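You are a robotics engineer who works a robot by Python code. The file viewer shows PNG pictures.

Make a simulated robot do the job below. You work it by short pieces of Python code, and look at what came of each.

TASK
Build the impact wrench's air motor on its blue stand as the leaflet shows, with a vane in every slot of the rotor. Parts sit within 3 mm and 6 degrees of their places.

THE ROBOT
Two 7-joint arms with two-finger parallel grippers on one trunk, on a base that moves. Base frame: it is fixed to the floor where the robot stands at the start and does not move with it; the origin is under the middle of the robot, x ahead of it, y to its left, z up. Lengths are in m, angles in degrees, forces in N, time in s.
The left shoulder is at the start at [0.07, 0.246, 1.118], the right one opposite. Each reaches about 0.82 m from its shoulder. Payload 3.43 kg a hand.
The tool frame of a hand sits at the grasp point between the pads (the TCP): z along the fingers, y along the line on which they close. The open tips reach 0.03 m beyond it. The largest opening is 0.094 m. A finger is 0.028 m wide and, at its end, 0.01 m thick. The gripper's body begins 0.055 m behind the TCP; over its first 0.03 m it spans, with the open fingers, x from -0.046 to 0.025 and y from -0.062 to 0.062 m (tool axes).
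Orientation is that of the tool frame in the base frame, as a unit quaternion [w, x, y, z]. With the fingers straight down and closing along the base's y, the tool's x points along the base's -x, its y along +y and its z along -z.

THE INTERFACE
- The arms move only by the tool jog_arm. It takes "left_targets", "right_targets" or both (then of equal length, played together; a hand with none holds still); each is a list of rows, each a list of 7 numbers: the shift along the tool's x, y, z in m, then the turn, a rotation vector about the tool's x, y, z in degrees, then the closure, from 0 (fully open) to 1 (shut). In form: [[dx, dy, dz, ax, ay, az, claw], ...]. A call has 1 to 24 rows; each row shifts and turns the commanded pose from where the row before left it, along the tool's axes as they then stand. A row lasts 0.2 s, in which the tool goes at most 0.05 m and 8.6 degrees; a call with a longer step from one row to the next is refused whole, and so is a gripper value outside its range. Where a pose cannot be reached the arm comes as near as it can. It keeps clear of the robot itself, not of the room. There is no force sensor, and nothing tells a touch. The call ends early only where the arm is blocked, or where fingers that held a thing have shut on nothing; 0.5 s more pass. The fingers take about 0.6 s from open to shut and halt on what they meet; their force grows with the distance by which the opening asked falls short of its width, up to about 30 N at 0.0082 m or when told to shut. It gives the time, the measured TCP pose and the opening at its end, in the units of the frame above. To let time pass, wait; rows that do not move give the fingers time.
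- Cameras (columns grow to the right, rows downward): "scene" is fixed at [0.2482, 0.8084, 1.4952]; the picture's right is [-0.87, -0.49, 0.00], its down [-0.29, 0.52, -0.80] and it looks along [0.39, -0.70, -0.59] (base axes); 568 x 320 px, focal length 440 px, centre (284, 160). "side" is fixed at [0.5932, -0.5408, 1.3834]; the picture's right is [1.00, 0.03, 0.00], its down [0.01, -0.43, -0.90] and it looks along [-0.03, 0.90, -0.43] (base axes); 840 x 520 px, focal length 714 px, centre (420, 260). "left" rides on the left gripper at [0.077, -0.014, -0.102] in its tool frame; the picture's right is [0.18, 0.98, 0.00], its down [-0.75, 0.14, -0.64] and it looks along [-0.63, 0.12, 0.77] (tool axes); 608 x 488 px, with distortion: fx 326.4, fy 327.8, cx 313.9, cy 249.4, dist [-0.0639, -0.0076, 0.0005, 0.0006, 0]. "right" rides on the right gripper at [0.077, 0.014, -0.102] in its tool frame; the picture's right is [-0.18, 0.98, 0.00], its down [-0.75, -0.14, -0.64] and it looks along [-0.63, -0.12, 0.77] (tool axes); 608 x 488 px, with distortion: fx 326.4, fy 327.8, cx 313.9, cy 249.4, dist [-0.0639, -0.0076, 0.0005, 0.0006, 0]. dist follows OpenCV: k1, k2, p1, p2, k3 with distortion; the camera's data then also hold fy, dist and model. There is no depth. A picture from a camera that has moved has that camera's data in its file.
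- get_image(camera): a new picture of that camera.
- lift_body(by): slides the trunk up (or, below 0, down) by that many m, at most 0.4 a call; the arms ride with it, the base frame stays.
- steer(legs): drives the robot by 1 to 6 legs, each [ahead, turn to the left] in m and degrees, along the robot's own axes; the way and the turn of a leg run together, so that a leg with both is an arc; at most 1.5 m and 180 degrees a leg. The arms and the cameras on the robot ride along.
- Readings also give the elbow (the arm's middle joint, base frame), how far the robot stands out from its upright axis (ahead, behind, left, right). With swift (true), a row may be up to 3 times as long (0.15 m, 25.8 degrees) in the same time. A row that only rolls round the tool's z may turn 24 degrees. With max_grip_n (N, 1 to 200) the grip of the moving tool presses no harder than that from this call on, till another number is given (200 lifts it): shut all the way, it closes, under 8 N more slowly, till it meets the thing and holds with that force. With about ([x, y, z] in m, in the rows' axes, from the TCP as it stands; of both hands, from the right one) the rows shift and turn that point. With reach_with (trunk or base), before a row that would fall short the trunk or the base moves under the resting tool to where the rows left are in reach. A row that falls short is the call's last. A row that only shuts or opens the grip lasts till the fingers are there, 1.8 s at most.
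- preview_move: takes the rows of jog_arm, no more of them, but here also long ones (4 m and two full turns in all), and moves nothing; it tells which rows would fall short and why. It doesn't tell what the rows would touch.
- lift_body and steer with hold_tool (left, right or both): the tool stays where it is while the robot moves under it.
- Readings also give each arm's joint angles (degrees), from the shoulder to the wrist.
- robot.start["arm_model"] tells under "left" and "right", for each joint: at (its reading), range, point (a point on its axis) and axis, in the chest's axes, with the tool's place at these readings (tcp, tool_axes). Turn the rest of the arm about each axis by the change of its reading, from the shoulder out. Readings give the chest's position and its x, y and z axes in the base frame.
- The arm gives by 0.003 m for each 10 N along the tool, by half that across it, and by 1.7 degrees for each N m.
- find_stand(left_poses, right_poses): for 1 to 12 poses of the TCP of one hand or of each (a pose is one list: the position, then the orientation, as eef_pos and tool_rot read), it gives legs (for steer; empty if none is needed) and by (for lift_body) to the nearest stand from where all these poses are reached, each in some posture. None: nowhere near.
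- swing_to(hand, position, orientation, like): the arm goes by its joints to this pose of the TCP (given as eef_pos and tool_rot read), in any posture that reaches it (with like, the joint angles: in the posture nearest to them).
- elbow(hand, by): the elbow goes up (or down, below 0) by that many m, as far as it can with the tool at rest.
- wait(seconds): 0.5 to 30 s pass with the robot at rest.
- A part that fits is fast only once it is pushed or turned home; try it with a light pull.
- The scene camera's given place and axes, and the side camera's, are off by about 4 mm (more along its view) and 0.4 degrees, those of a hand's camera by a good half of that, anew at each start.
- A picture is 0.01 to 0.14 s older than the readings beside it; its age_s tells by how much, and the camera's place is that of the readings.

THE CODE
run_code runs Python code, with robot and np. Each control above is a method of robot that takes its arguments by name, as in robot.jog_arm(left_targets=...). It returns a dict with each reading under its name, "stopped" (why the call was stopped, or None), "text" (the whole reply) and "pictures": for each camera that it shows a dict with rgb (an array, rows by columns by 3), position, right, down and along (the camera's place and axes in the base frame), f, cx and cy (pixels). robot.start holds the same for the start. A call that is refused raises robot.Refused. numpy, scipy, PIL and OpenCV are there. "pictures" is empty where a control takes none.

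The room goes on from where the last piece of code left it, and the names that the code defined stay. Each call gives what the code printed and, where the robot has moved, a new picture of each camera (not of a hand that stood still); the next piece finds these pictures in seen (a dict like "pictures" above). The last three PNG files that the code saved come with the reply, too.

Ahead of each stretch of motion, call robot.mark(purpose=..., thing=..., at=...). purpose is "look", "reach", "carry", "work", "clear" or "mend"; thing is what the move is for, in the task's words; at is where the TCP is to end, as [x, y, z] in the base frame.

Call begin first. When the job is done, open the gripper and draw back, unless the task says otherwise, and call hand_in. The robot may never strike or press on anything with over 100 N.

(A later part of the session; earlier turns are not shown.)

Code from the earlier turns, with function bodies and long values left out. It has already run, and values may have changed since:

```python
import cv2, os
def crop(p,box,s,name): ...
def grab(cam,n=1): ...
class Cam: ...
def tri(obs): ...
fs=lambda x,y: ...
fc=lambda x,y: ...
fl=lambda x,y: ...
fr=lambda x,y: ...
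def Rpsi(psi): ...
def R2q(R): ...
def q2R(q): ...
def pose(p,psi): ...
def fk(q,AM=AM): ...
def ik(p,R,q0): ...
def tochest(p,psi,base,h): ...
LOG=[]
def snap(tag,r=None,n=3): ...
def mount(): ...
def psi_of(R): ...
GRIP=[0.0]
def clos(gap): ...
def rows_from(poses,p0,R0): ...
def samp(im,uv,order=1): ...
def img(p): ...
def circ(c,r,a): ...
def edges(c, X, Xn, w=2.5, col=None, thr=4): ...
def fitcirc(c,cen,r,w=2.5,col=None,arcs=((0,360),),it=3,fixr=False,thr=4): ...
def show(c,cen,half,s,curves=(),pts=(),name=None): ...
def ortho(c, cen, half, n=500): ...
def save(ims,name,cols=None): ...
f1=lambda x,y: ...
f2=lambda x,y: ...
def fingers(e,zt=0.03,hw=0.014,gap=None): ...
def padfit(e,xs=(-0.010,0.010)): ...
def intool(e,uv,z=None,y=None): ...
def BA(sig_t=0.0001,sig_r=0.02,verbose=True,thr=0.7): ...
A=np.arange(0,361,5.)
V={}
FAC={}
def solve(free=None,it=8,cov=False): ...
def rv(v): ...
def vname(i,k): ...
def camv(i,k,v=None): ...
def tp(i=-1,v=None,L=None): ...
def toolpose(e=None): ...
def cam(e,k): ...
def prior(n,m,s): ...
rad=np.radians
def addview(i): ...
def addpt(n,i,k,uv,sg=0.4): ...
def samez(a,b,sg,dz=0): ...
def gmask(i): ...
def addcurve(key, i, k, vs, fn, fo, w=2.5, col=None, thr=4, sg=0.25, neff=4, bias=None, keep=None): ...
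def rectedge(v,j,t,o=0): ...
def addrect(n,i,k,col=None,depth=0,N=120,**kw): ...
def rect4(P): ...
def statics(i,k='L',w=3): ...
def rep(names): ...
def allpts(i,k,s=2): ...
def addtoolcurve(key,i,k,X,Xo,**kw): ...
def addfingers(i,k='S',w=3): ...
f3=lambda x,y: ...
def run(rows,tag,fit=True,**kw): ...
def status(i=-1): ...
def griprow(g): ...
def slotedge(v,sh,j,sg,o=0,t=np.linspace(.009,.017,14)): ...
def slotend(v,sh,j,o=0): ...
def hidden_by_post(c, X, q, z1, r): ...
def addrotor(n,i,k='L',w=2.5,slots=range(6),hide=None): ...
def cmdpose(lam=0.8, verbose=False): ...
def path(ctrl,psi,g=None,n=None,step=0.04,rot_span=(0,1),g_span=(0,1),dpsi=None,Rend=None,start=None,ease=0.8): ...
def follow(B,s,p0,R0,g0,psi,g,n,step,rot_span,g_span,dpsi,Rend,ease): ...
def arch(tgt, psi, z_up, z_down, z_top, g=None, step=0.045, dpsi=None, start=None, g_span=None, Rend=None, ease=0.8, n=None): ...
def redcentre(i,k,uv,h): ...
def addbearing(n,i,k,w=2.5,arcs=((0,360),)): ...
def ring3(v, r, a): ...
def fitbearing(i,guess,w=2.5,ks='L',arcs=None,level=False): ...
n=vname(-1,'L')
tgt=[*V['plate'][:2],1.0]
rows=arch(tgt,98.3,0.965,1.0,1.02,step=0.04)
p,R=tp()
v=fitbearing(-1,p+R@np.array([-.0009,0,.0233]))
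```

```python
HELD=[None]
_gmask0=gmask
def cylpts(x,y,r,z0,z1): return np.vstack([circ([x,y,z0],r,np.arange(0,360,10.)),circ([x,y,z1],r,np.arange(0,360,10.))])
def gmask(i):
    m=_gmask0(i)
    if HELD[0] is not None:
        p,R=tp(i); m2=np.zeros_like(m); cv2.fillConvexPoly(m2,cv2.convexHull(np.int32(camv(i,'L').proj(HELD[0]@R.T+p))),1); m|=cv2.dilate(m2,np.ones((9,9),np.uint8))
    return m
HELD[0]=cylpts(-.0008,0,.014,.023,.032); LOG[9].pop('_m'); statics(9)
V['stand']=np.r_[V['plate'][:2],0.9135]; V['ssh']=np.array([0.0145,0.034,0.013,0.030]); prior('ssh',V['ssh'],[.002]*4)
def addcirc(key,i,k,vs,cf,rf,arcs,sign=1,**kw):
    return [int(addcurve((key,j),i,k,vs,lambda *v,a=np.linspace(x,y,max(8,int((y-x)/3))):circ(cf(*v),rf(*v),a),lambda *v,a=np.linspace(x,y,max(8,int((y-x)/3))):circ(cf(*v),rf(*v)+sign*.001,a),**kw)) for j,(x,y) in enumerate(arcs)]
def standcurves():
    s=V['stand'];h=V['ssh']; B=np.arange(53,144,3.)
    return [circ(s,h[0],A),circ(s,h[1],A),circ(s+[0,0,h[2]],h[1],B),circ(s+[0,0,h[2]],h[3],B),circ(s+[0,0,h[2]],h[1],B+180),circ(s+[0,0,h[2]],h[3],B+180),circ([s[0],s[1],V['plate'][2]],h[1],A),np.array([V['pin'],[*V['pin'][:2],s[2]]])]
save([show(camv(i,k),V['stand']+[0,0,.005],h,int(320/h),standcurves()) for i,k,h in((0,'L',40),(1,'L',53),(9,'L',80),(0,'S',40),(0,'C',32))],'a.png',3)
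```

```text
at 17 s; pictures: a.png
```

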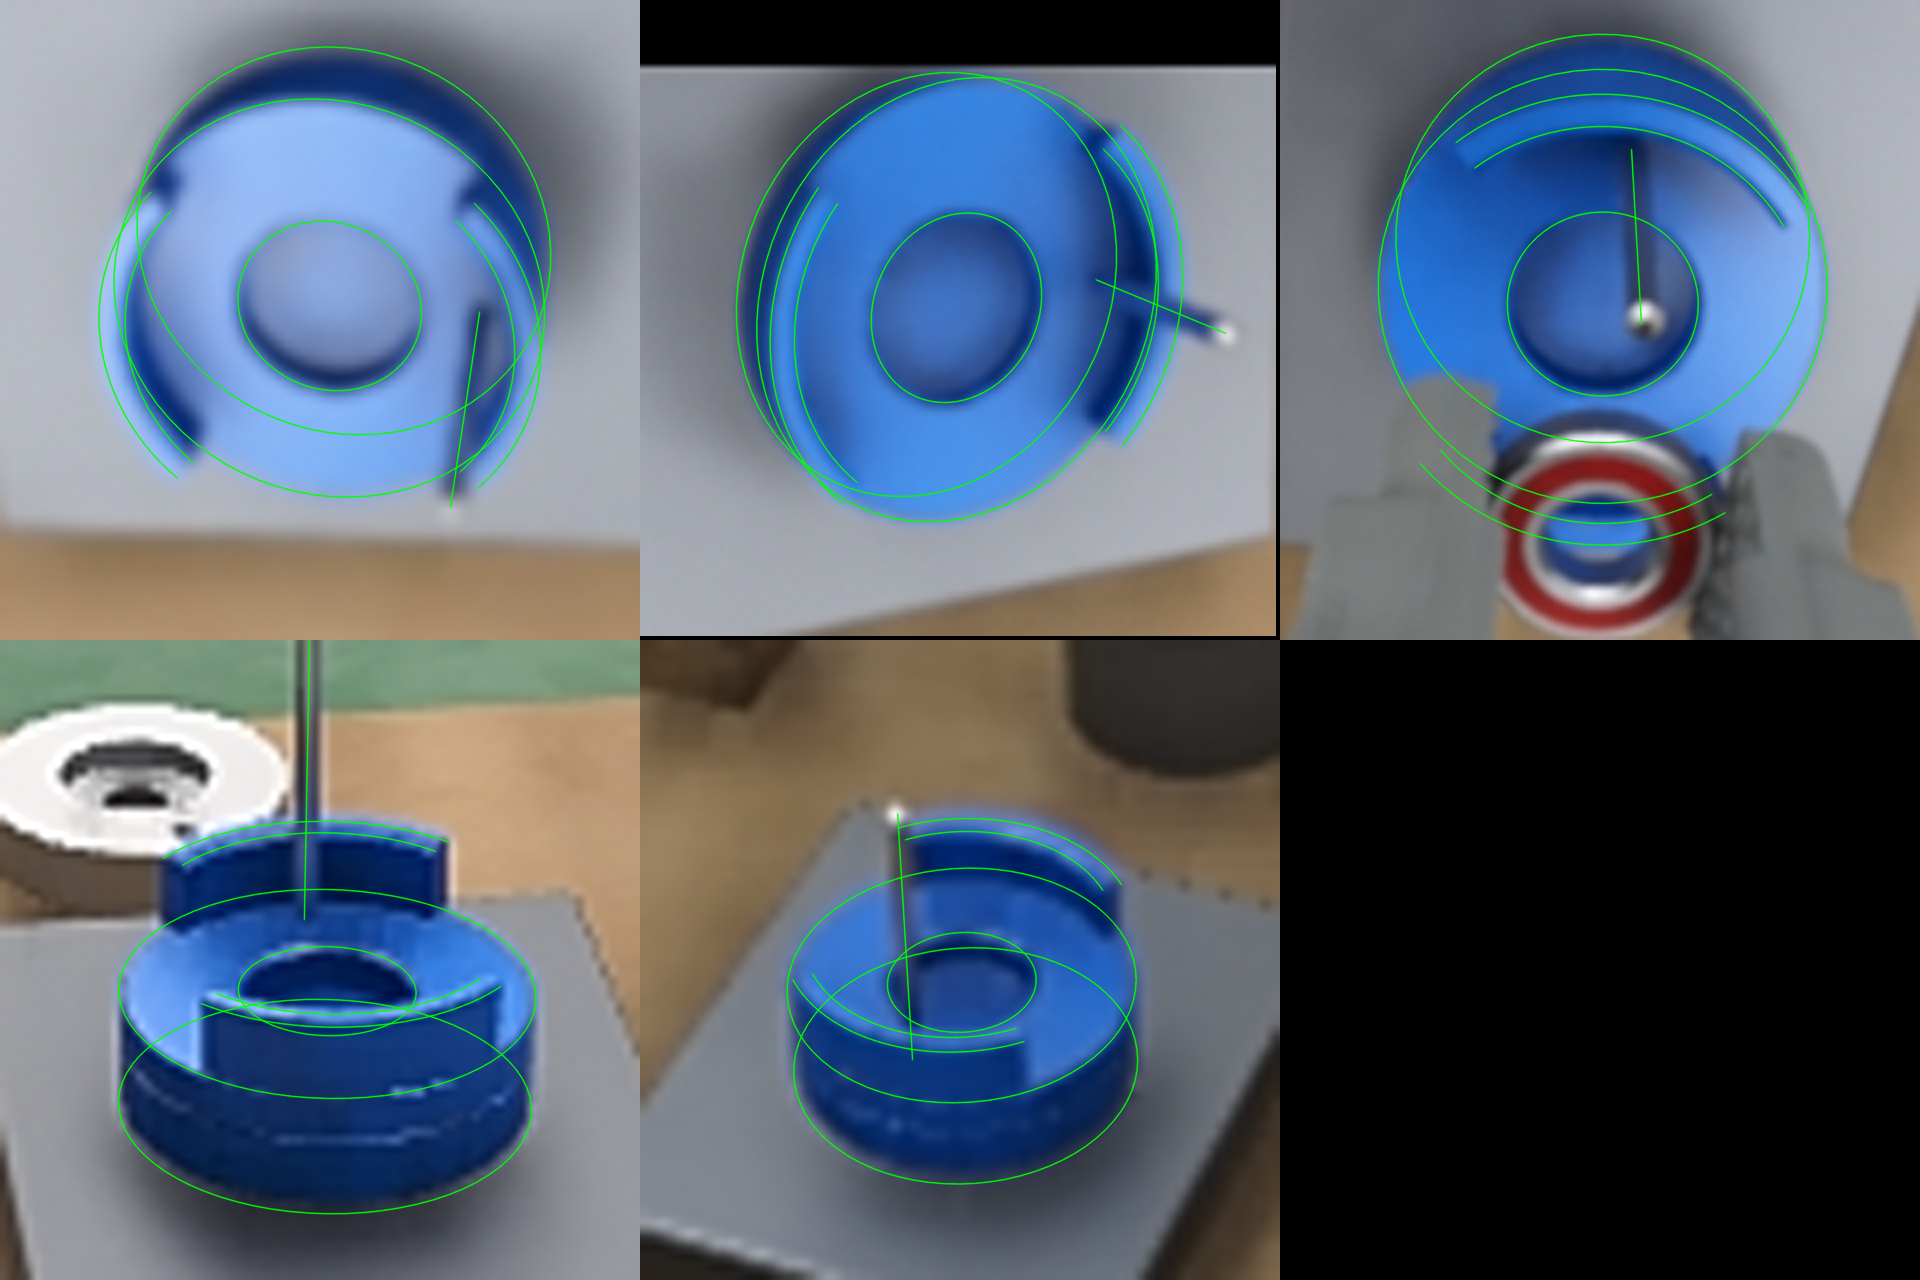

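```python
V['ssh'][2]=0.0145
S2=['stand','ssh']
def addstand(i,k,floor=(),pocket=(),rimo=(),rimi=(),w=2):
    return (addcirc('floor',i,k,S2,lambda s,h:s,lambda s,h:h[1],floor,w=w,neff=2,bias='bfl'+k,thr=3),
    addcirc('pocket',i,k,S2,lambda s,h:s-[0,0,.0003],lambda s,h:h[0],pocket,w=w,neff=3,col=(0,1,1.5),bias='bpo'+k,thr=3),
    addcirc('rimo',i,k,S2,lambda s,h:s+[0,0,h[2]],lambda s,h:h[1],rimo,w=w,neff=2,bias='bro'+k,thr=3),
    addcirc('rimi',i,k,S2,lambda s,h:s+[0,0,h[2]],lambda s,h:h[3],rimi,w=w,neff=2,col=(0,1,1),bias='bri'+k,thr=3))
G=((-30,45),(150,225)); RI=((60,136),(240,316))
for i in(0,1): print(addstand(i,'L',G,((0,357),),RI))
print(addstand(9,'L',G,((110,430),),RI[:1],RI[:1]))
print(addstand(0,'S',((-30,20),(170,225)),((20,170),),RI)); print(addstand(0,'C',((-20,45),(150,210)),((200,380),),RI))
V['pinr']=np.array([0.0019]); prior('pinr',V['pinr'],[.0005])
def postedge(c,q,r,z,sg):
    d=(q-c.t)[:2]; D=np.linalg.norm(d); d=d/D; n=np.array([-d[1],d[0]]); xy=q[:2]+r*(sg*n*np.sqrt(1-(r/D)**2)-d*r/D); return np.c_[np.tile(xy,(len(z),1)),z]
def addpin(i,k,z0,z1,w=2):
    c=camv(i,k); z=np.linspace(z0,z1,20)
    return [int(addcurve(('pinside',sg),i,k,['pin','pinr'],lambda q,r,sg=sg:postedge(c,q,r[0],z,sg),lambda q,r,sg=sg:postedge(c,q,r[0]+.001,z,sg),w=w,neff=2,bias='bpin'+k,thr=3)) for sg in(-1,1)]
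print(addpin(9,'L',.925,.968),addpin(0,'S',.94,.97,1.5),addpin(0,'C',.93,.96,1.2))
addpt('pin',9,'L',[160+812/5,733/5],1.0)
def addhole(n,i,k,r,col=(1,1,0),w=2,sg=0.2):
    c=camv(i,k); cen,rr,res,E=fitcirc(c,V[n],r,w=w,col=col); addpt(n,i,k,c.proj(cen),sg); print(n,((cen-V[n])*1e3).round(2),'r %.2f res %.2f n %d'%(rr*1e3,res,len(E)))
addhole('gold',9,'L',.0056); addhole('goldh',9,'L',.002)
# the held bearing seen by the side camera
V['hb']=np.array([-.0008,-.0001,.0232]); prior('hb',V['hb'],[1e-4,5e-5,1.5e-4])
def addheld(n,i,k,uv,sg=0.25):
    i%=len(LOG)
    def f(h,v,L,s): p,R=tp(i,v,L); return (camv(i,k,s).proj(p+R@h[:3])-uv)/sg
    FAC[('held',n,i,k)]=([n,vname(i,'L'),'L',k],f,2.5)
p,R=tp(); c=camv(9,'S'); cen,rr,res,E=fitcirc(c,p+R@V['hb'],0.0115,w=1.5,col=(-1,1,1)); print(cen-(p+R@V['hb']),rr,res,len(E))
im1=show(c,cen,25,14,[circ(p+R@V['hb'],.0118,A)],[E])
print(solve()); rep(['stand','ssh','plate','pin','pinr','gold','goldh','board','L','V9']); status()
d=V['pin']-V['stand']; print('pin',np.hypot(*d[:2]),np.degrees(np.arctan2(d[1],d[0]))); d=V['goldh']-V['gold']; print('gold',np.hypot(*d[:2]),np.degrees(np.arctan2(d[1],d[0])))
p,R=tp();c=camv(9,'S')
save([im1,show(c,cen,25,14,[circ(p+R@V['hb'],.0118,A)]+fingers(LOG[9]))],'a.png')
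```

```text
([24, 25], [119], [9, 0], [])
([25, 10], [119], [19, 25], [])
([18, 19], [85], [25], [25])
([16, 18], [50], [20, 25], [])
([20, 20], [60], [24, 0], [])
[20, 20] [20, 20] [14, 17]
gold [-0.01 -0.12  0.  ] r 6.00 res 0.06 n 90
goldh [-0.05 -0.14  0.  ] r 1.94 res 0.00 n 90
[-0.0001 -0.0015  0.    ] 0.01149449560221708 0.2489416540155682 90
(np.float64(236.7), 6384)
stand [610.75 273.47 912.18] [0.36 0.33 0.42]
ssh [14.74 33.83 14.52 30.46] [0.18 0.14 0.3  0.22]
plate [610.5  273.49 891.68 144.48  54.07  63.96] [0.37 0.36 0.42 2.49 0.18 0.26]
pin [607.09 297.35 973.98] [0.39 0.4  0.56]
pinr [1.84] [0.14]
gold [737.91 343.66 879.29] [0.48 0.38 0.43]
goldh [715.64 352.39 879.31] [0.48 0.38 0.43]
board [650.89 238.99 870.56 144.58 158.98 218.82] [0.35 0.33 0.39 1.5  0.24 0.29]
L [-1.96  2.23  3.3   1.6   0.6  -2.95] [0.8  1.23 1.27 0.39 0.38 0.37]
V9 [-2.02  2.21  3.18  1.32  0.59 -2.52] [1.08 1.13 1.41 0.46 0.38 0.37]
9 brgB over stand est [610.6  271.87 999.8 ] psi 98.10 tilt [ 0.11 -0.11]
pin 0.024159936717766086 98.71212793390029
gold 0.023921063510485403 158.57930626323943
at 17 s; pictures: a.png
```

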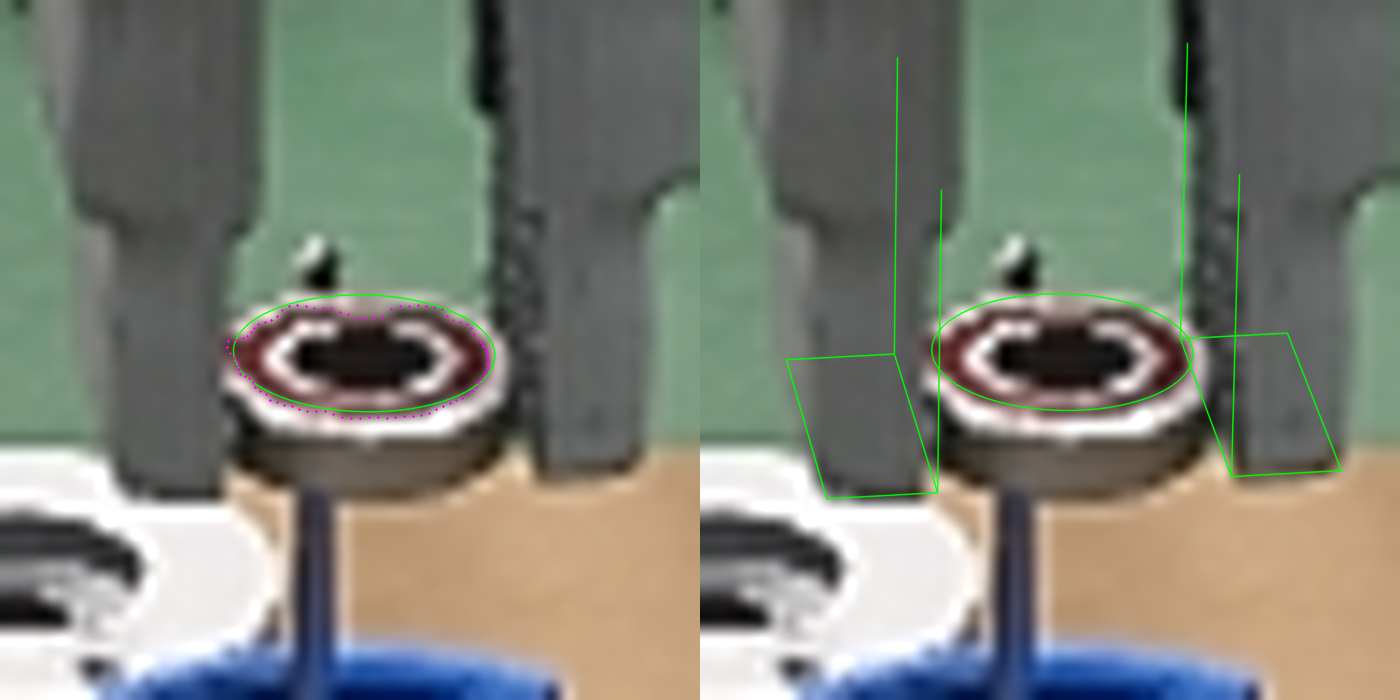

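```python
def addtips(i,k='S',w=2):
    p,R=tp(i); o=(camv(i,k).t-p)@R; g=LOG[i]['r']['left_finger_gap']/2; sx=np.sign(o[0]); n=[]
    for sg in(-1,1):
        X=np.stack([np.full(10,sx*.0135),sg*(g+np.linspace(.002,.007,10)),np.full(10,.03)],1); n.append(int(addtoolcurve(('tipend',sg),i,k,X,X+[0,0,.001],w=w,neff=1,sg=0.3,bias='btip'+k)))
    return n
addheld('hb',9,'S',(np.array([365,361])/14+np.floor(c.proj(cen)-25)),0.3); print(addtips(9)); print(solve()); rep(['stand','hb','btipS']); status()
def tcp_for(h,where,psi): return np.array(where)-Rpsi(psi)@np.array(h[:3])
tgt=tcp_for(V['hb'],V['stand']+[0,0,.0085+.005],98.3)
robot.mark(purpose="carry",thing="rear bearing",at=[float(x) for x in tgt])
r=run(path([[*tgt[:2],0.99],tgt],98.3,step=0.02,ease=1),'brgB at mouth')
n=vname(-1,'L'); print(addstand(-1,'L',G,(),RI[:1],RI[:1],w=3),addpin(-1,'L',.925,.968,3),addtips(-1)); print(solve()); status()
p,R=tp(); v=fitbearing(-1,p+R@V['hb']); print('offset',(p+R@V['hb']-V['stand'])*1e3)
save([show(camv(-1,'L'),V['stand'],110,4,standcurves()),show(camv(-1,'S'),V['stand'],40,11,standcurves()[:1]+[circ(p+R@V['hb'],.0118,A)])],'a.png'); save([allpts(-1,'L')],'b.png')
```

```text
[10, 10]
(np.float64(243.1), 6407)
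stand [610.76 273.35 912.42] [0.36 0.33 0.41]
hb [-0.81 -0.1  23.25] [0.1  0.05 0.14]
btipS [331.17] [204.87]
9 brgB over stand est [610.64 271.61 999.72] psi 98.10 tilt [ 0.11 -0.1 ]
aim [610.76 272.8  949.35] psi 98.17 [ 0.08 -0.07]
10 brgB at mouth est [612.21 274.5  948.83] psi 98.15 tilt [ 0.1  -0.12]
   stopped None t 18.8 read [0.6113, 0.2748, 0.9486] gap 0.0266 q [148.0, 27.8, -12.7, 109.2, -17.0, -40.7, -59.8] chest z 1.1963
([9, 11], [], [24], [25]) [4, 4] [9, 10]
(np.float64(278.8), 6858)
10 brgB at mouth est [612.09 274.54 948.77] psi 98.14 tilt [ 0.1  -0.12]
bearing [612.15 273.78 925.66] tilt [-0.1 -0.5] in tool [-0.7  -0.08 23.11] [47, 57]
offset [ 1.5081  0.3337 13.1406]
at 19 s; pictures: scene, left, side, a.png, b.png
```

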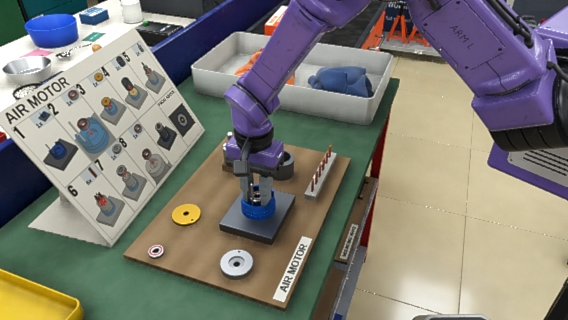

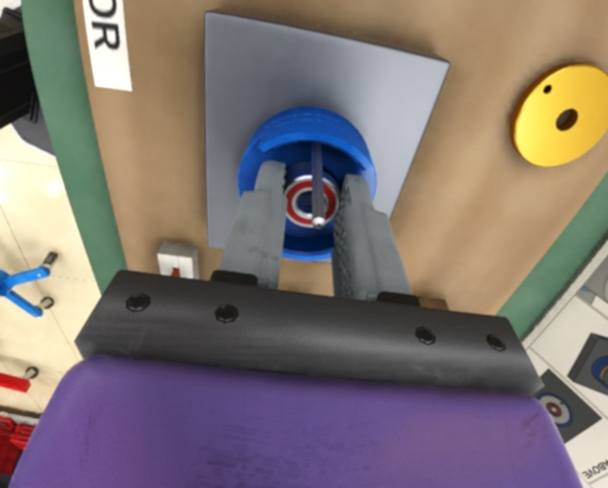

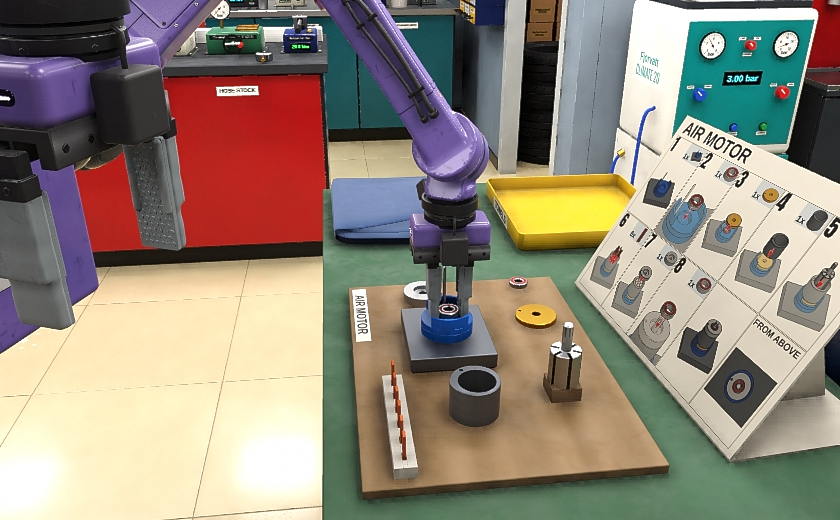

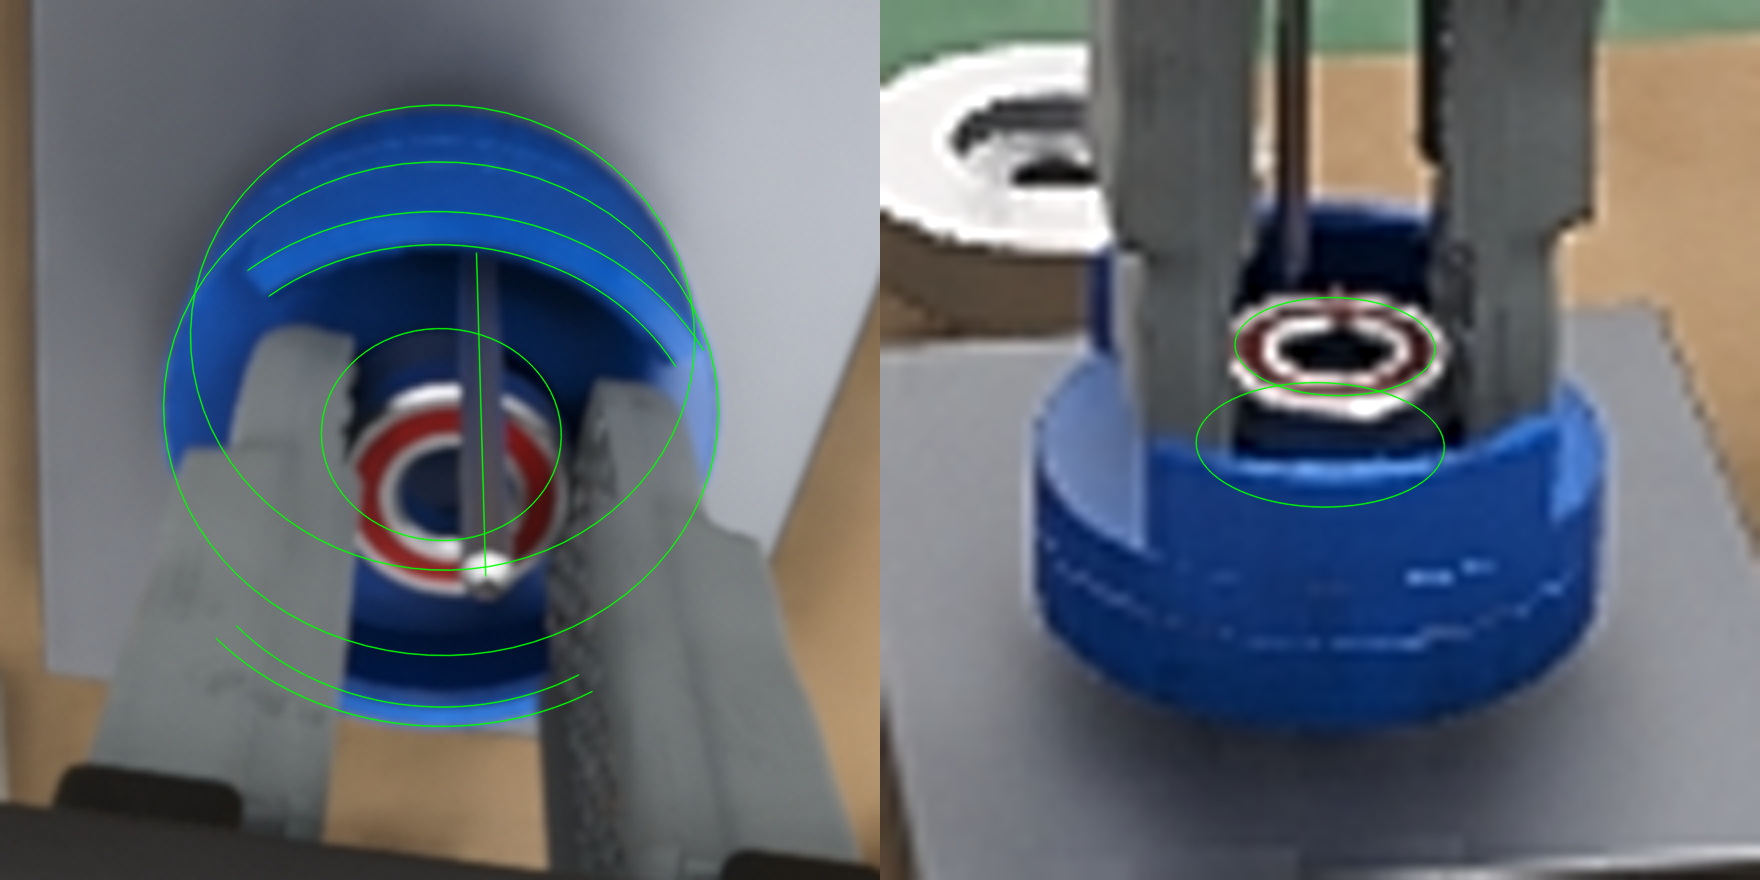

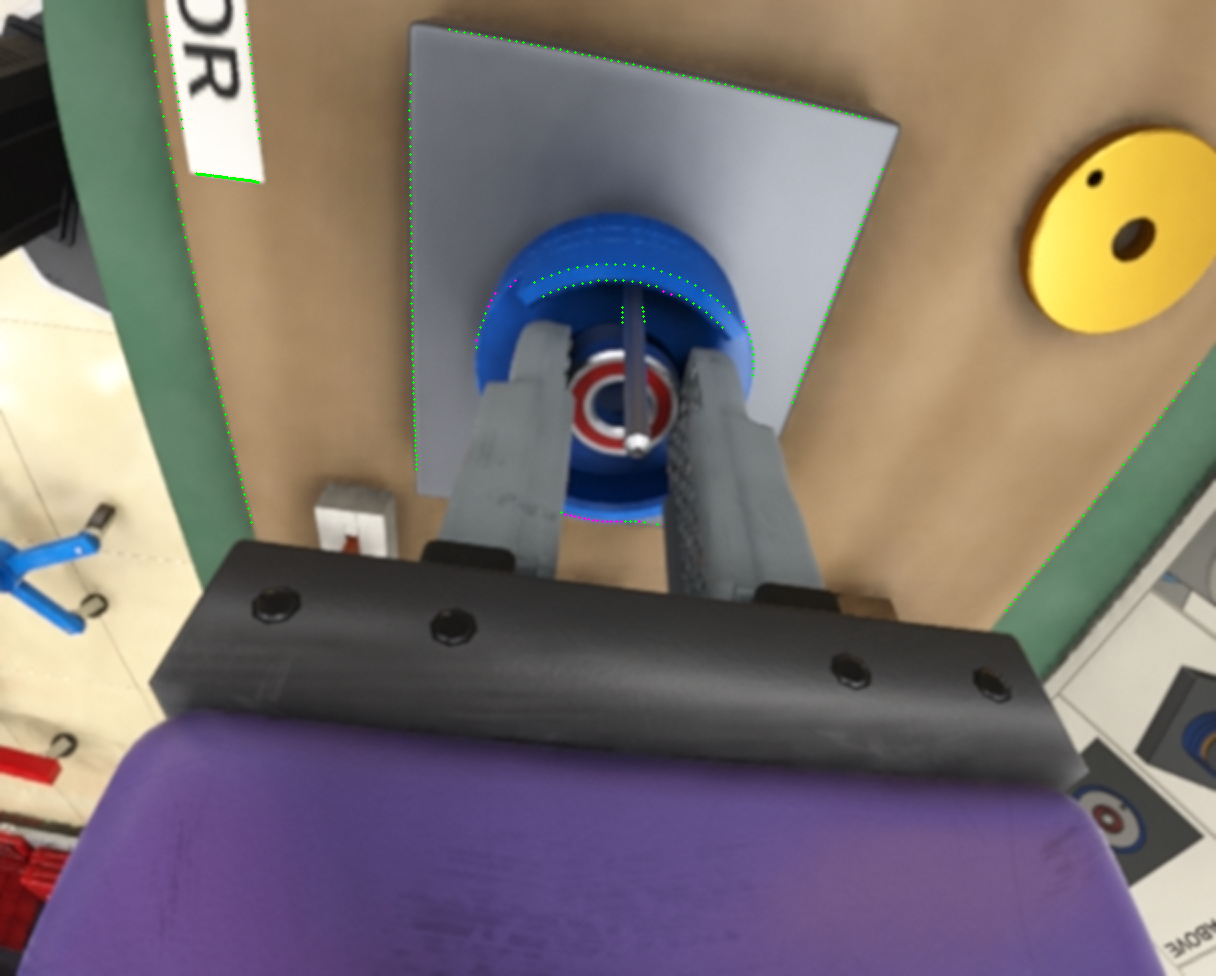

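```python
def rel(d,dpsi=0,n=2,g=None,drot=None):
    p0,R0=cmdpose(); g0=GRIP[0]; g=g0 if g is None else g; w=np.arange(1,n+1)/n
    rot=rad([0,0,dpsi]) if drot is None else rad(drot)
    return rows_from([(p0+np.array(d)*t,rv(rot*t)@R0,float(g0+(g-g0)*t)) for t in w],p0,R0)
def fitstandview(tips=True):
    n=vname(-1,'L'); FAC.pop((('plate',3),len(LOG)-1,'L'),None)
    addstand(-1,'L',((-30,30),(165,225)),(),RI[:1],RI[:1],w=2.5); addpin(-1,'L',.925,.968,2.5)
    if tips: addtips(-1)
    solve([n]); status()
FAC.pop((('plate',3),10,'L'),None)
p,R=tp(); off=p+R@V['hb']-V['stand']
r=run(rel([-off[0],-off[1],-0.003]),'brgB at mouth 2'); fitstandview()
p,R=tp(); print('offset',(p+R@V['hb']-V['stand'])*1e3); _=cmdpose(verbose=True)
```

```text
aim [610.59 274.2  945.77] psi 98.14 [ 0.1  -0.12]
11 brgB at mouth 2 est [610.79 274.59 945.91] psi 98.13 tilt [ 0.07 -0.16]
   stopped None t 19.5 read [0.6103, 0.2744, 0.9456] gap 0.0266 q [147.8, 27.8, -12.8, 109.4, -17.3, -40.2, -59.8] chest z 1.1963
11 brgB at mouth 2 est [610.81 274.56 945.94] psi 98.12 tilt [ 0.07 -0.16]
offset [ 0.2183  0.3441 10.3108]
  dev [-0.5   0.12 -0.46] [-0.   -0.01  0.02]
  dev [-0.72  0.26  0.33] [0.3  0.24 0.19]
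  dev [-0.91  1.08  0.56] [0.07 0.05 0.16]
  dev [-0.11  0.18 -0.83] [0.02 0.03 0.14]
  dev [-0.87 -1.67  0.39] [ 0.   -0.04 -0.06]
  dev [ 0.62  0.03 -0.12] [-0.05 -0.06 -0.08]
  dev [0.85 0.39 0.05] [-0.1  -0.03 -0.1 ]
at 20 s; pictures: scene, side
```

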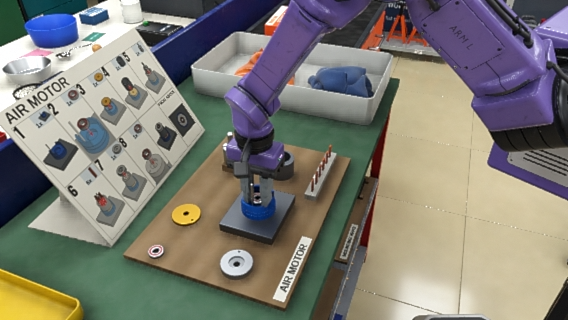

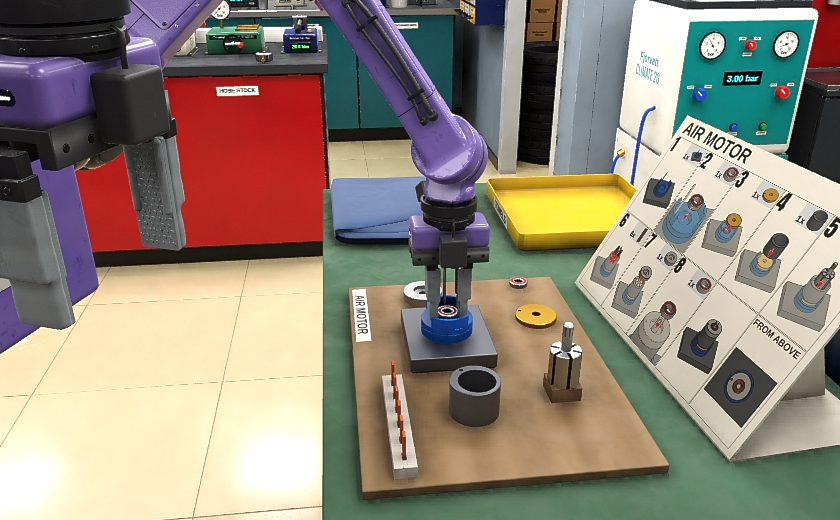

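```python
p,R=tp(); off=p+R@V['hb']-V['stand']
robot.mark(purpose="carry",thing="rear bearing",at=[0.6106,0.2742,0.9426])
r=run(rel([-off[0],-off[1],-0.0033]),'brgB in mouth'); fitstandview()
p,R=tp(); print('offset',(p+R@V['hb']-V['stand'])*1e3); v=fitbearing(-1,p+R@V['hb'])
save([show(camv(-1,'L'),V['stand'],110,4),show(camv(-1,'S'),V['stand'],40,11)],'a.png')
```

```text
aim [610.6  274.21 942.64] psi 98.12 [ 0.07 -0.16]
12 brgB in mouth est [610.63 274.26 944.34] psi 98.10 tilt [0.1  0.01]
   stopped None t 20.2 read [0.6096, 0.2741, 0.9434] gap 0.0266 q [147.3, 27.6, -12.6, 109.3, -17.4, -39.9, -59.7] chest z 1.1964
12 brgB in mouth est [610.65 274.25 944.35] psi 98.09 tilt [ 0.1  -0.01]
offset [0.0617 0.0942 8.7193]
bearing [610.66 273.78 921.61] tilt [ 0.3 -0.1] in tool [-0.46 -0.09 22.74] [46, 53]
at 20 s; pictures: scene, side, a.png
```

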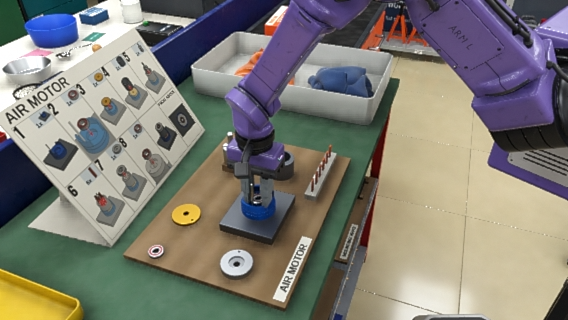

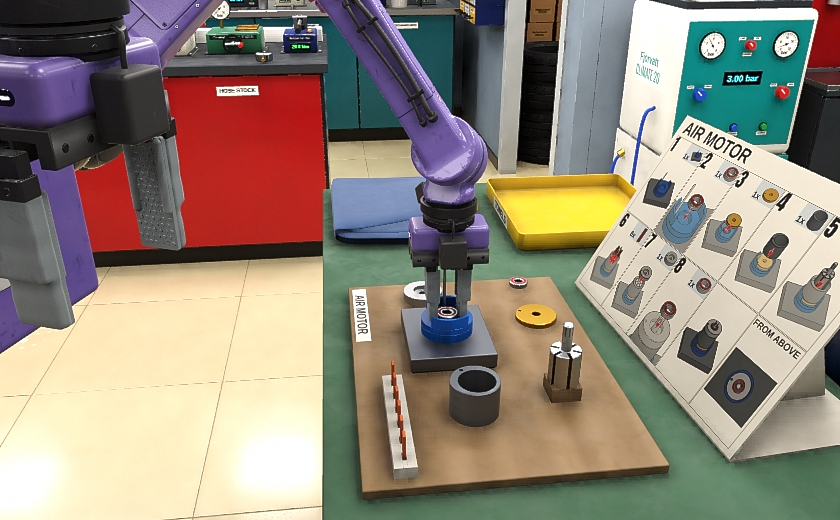

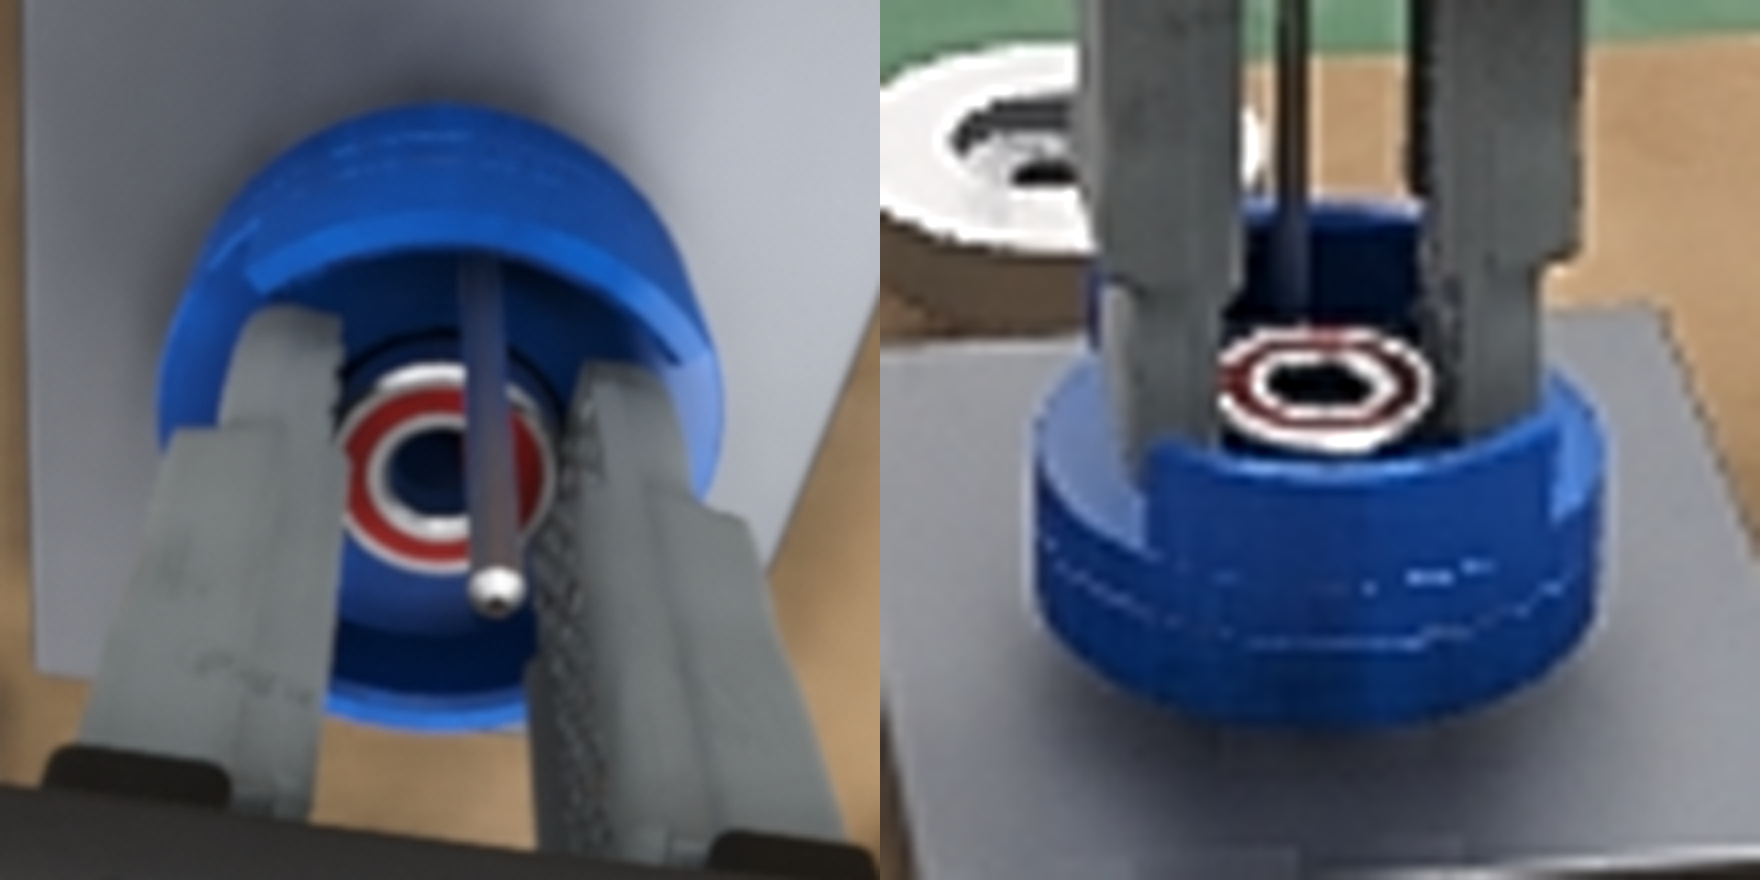

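```python
LOG[12]['contact']=True
def gam(im,g=0.55): return (255*(im/255.)**g).astype(np.uint8)
ims=[]
for i in (9,11,12):
    p,R=tp(i); b=p+R@V['hb']; c=camv(i,'L')
    ims.append(gam(show(c,b-[0,0,.004],40,8)))
for i in (9,11,12):
    p,R=tp(i); b=p+R@V['hb']; c=camv(i,'L')
    ims.append(gam(show(c,b-[0,0,.004],40,8,[circ(b-[0,0,.0075],.014,np.arange(30,170,5.)),circ(b-[0,0,.0005],.014,A),circ(V['stand']-[0,0,.0003],V['ssh'][0],A)])))
save(ims,'a.png',3)
save([gam(ortho(camv(9,'L'),V['stand'],0.02,800),0.8),gam(ortho(camv(12,'L'),V['stand'],0.02,800))],'b.png')
```

```text
at 20 s; pictures: a.png, b.png
```

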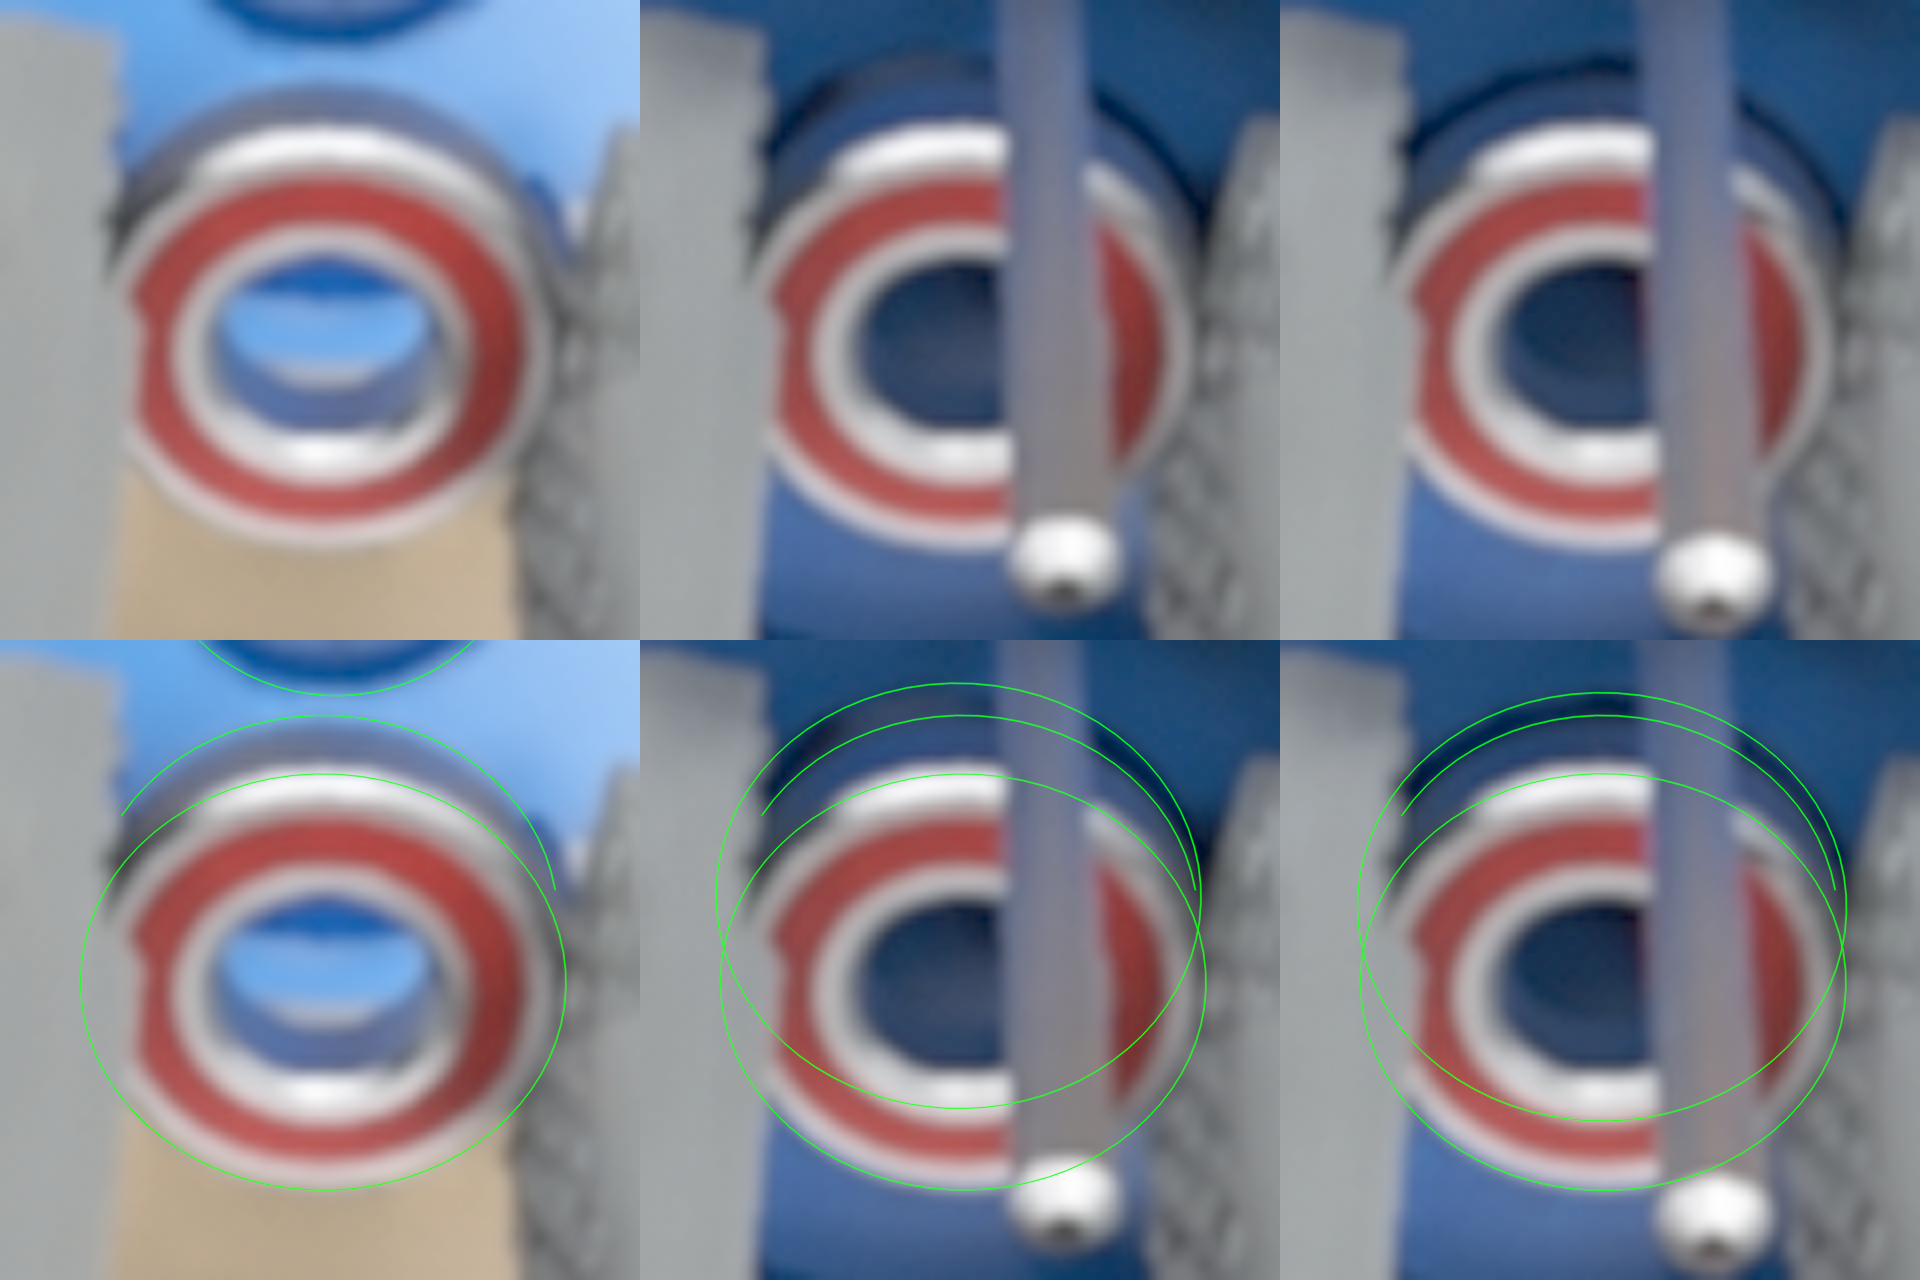

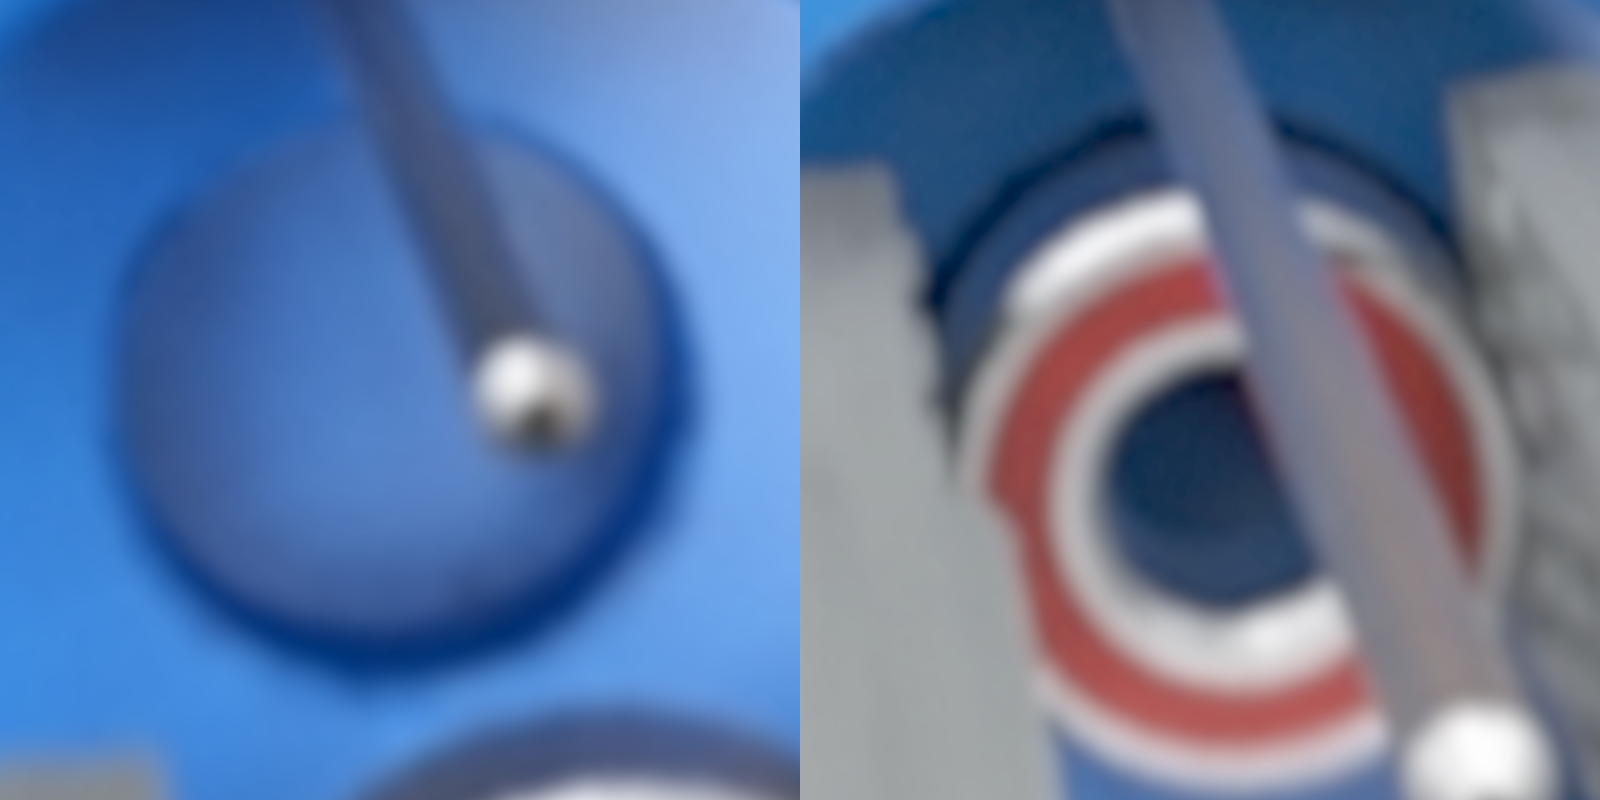

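```python
robot.mark(purpose="clear",thing="rear bearing",at=[0.6106,0.2742,0.944])
r=run(griprow(clos(0.033)),'brgB released'); LOG[-1]['contact']=True; fitstandview()
v=fitbearing(-1,V['stand'],w=4)
save([gam(show(camv(-1,'L'),V['stand'],80,5),.8),show(camv(-1,'S'),V['stand'],40,10)],'a.png')
```

```text
aim [610.65 274.25 944.35] psi 98.09 [ 0.1  -0.01]
13 brgB released est [611.03 273.87 944.36] psi 98.02 tilt [0.09 0.15]
   stopped None t 20.8 read [0.6101, 0.2738, 0.9434] gap 0.0321 q [147.2, 27.5, -12.5, 109.3, -17.4, -39.9, -59.7] chest z 1.1963
13 brgB released est [611.08 273.89 944.38] psi 98.02 tilt [0.07 0.14]
bearing [610.68 273.95 914.48] tilt [0.6 0.3] in tool [ 0.05 -0.44 29.9 ] [61, 53]
at 21 s; pictures: scene, left, side, a.png
```

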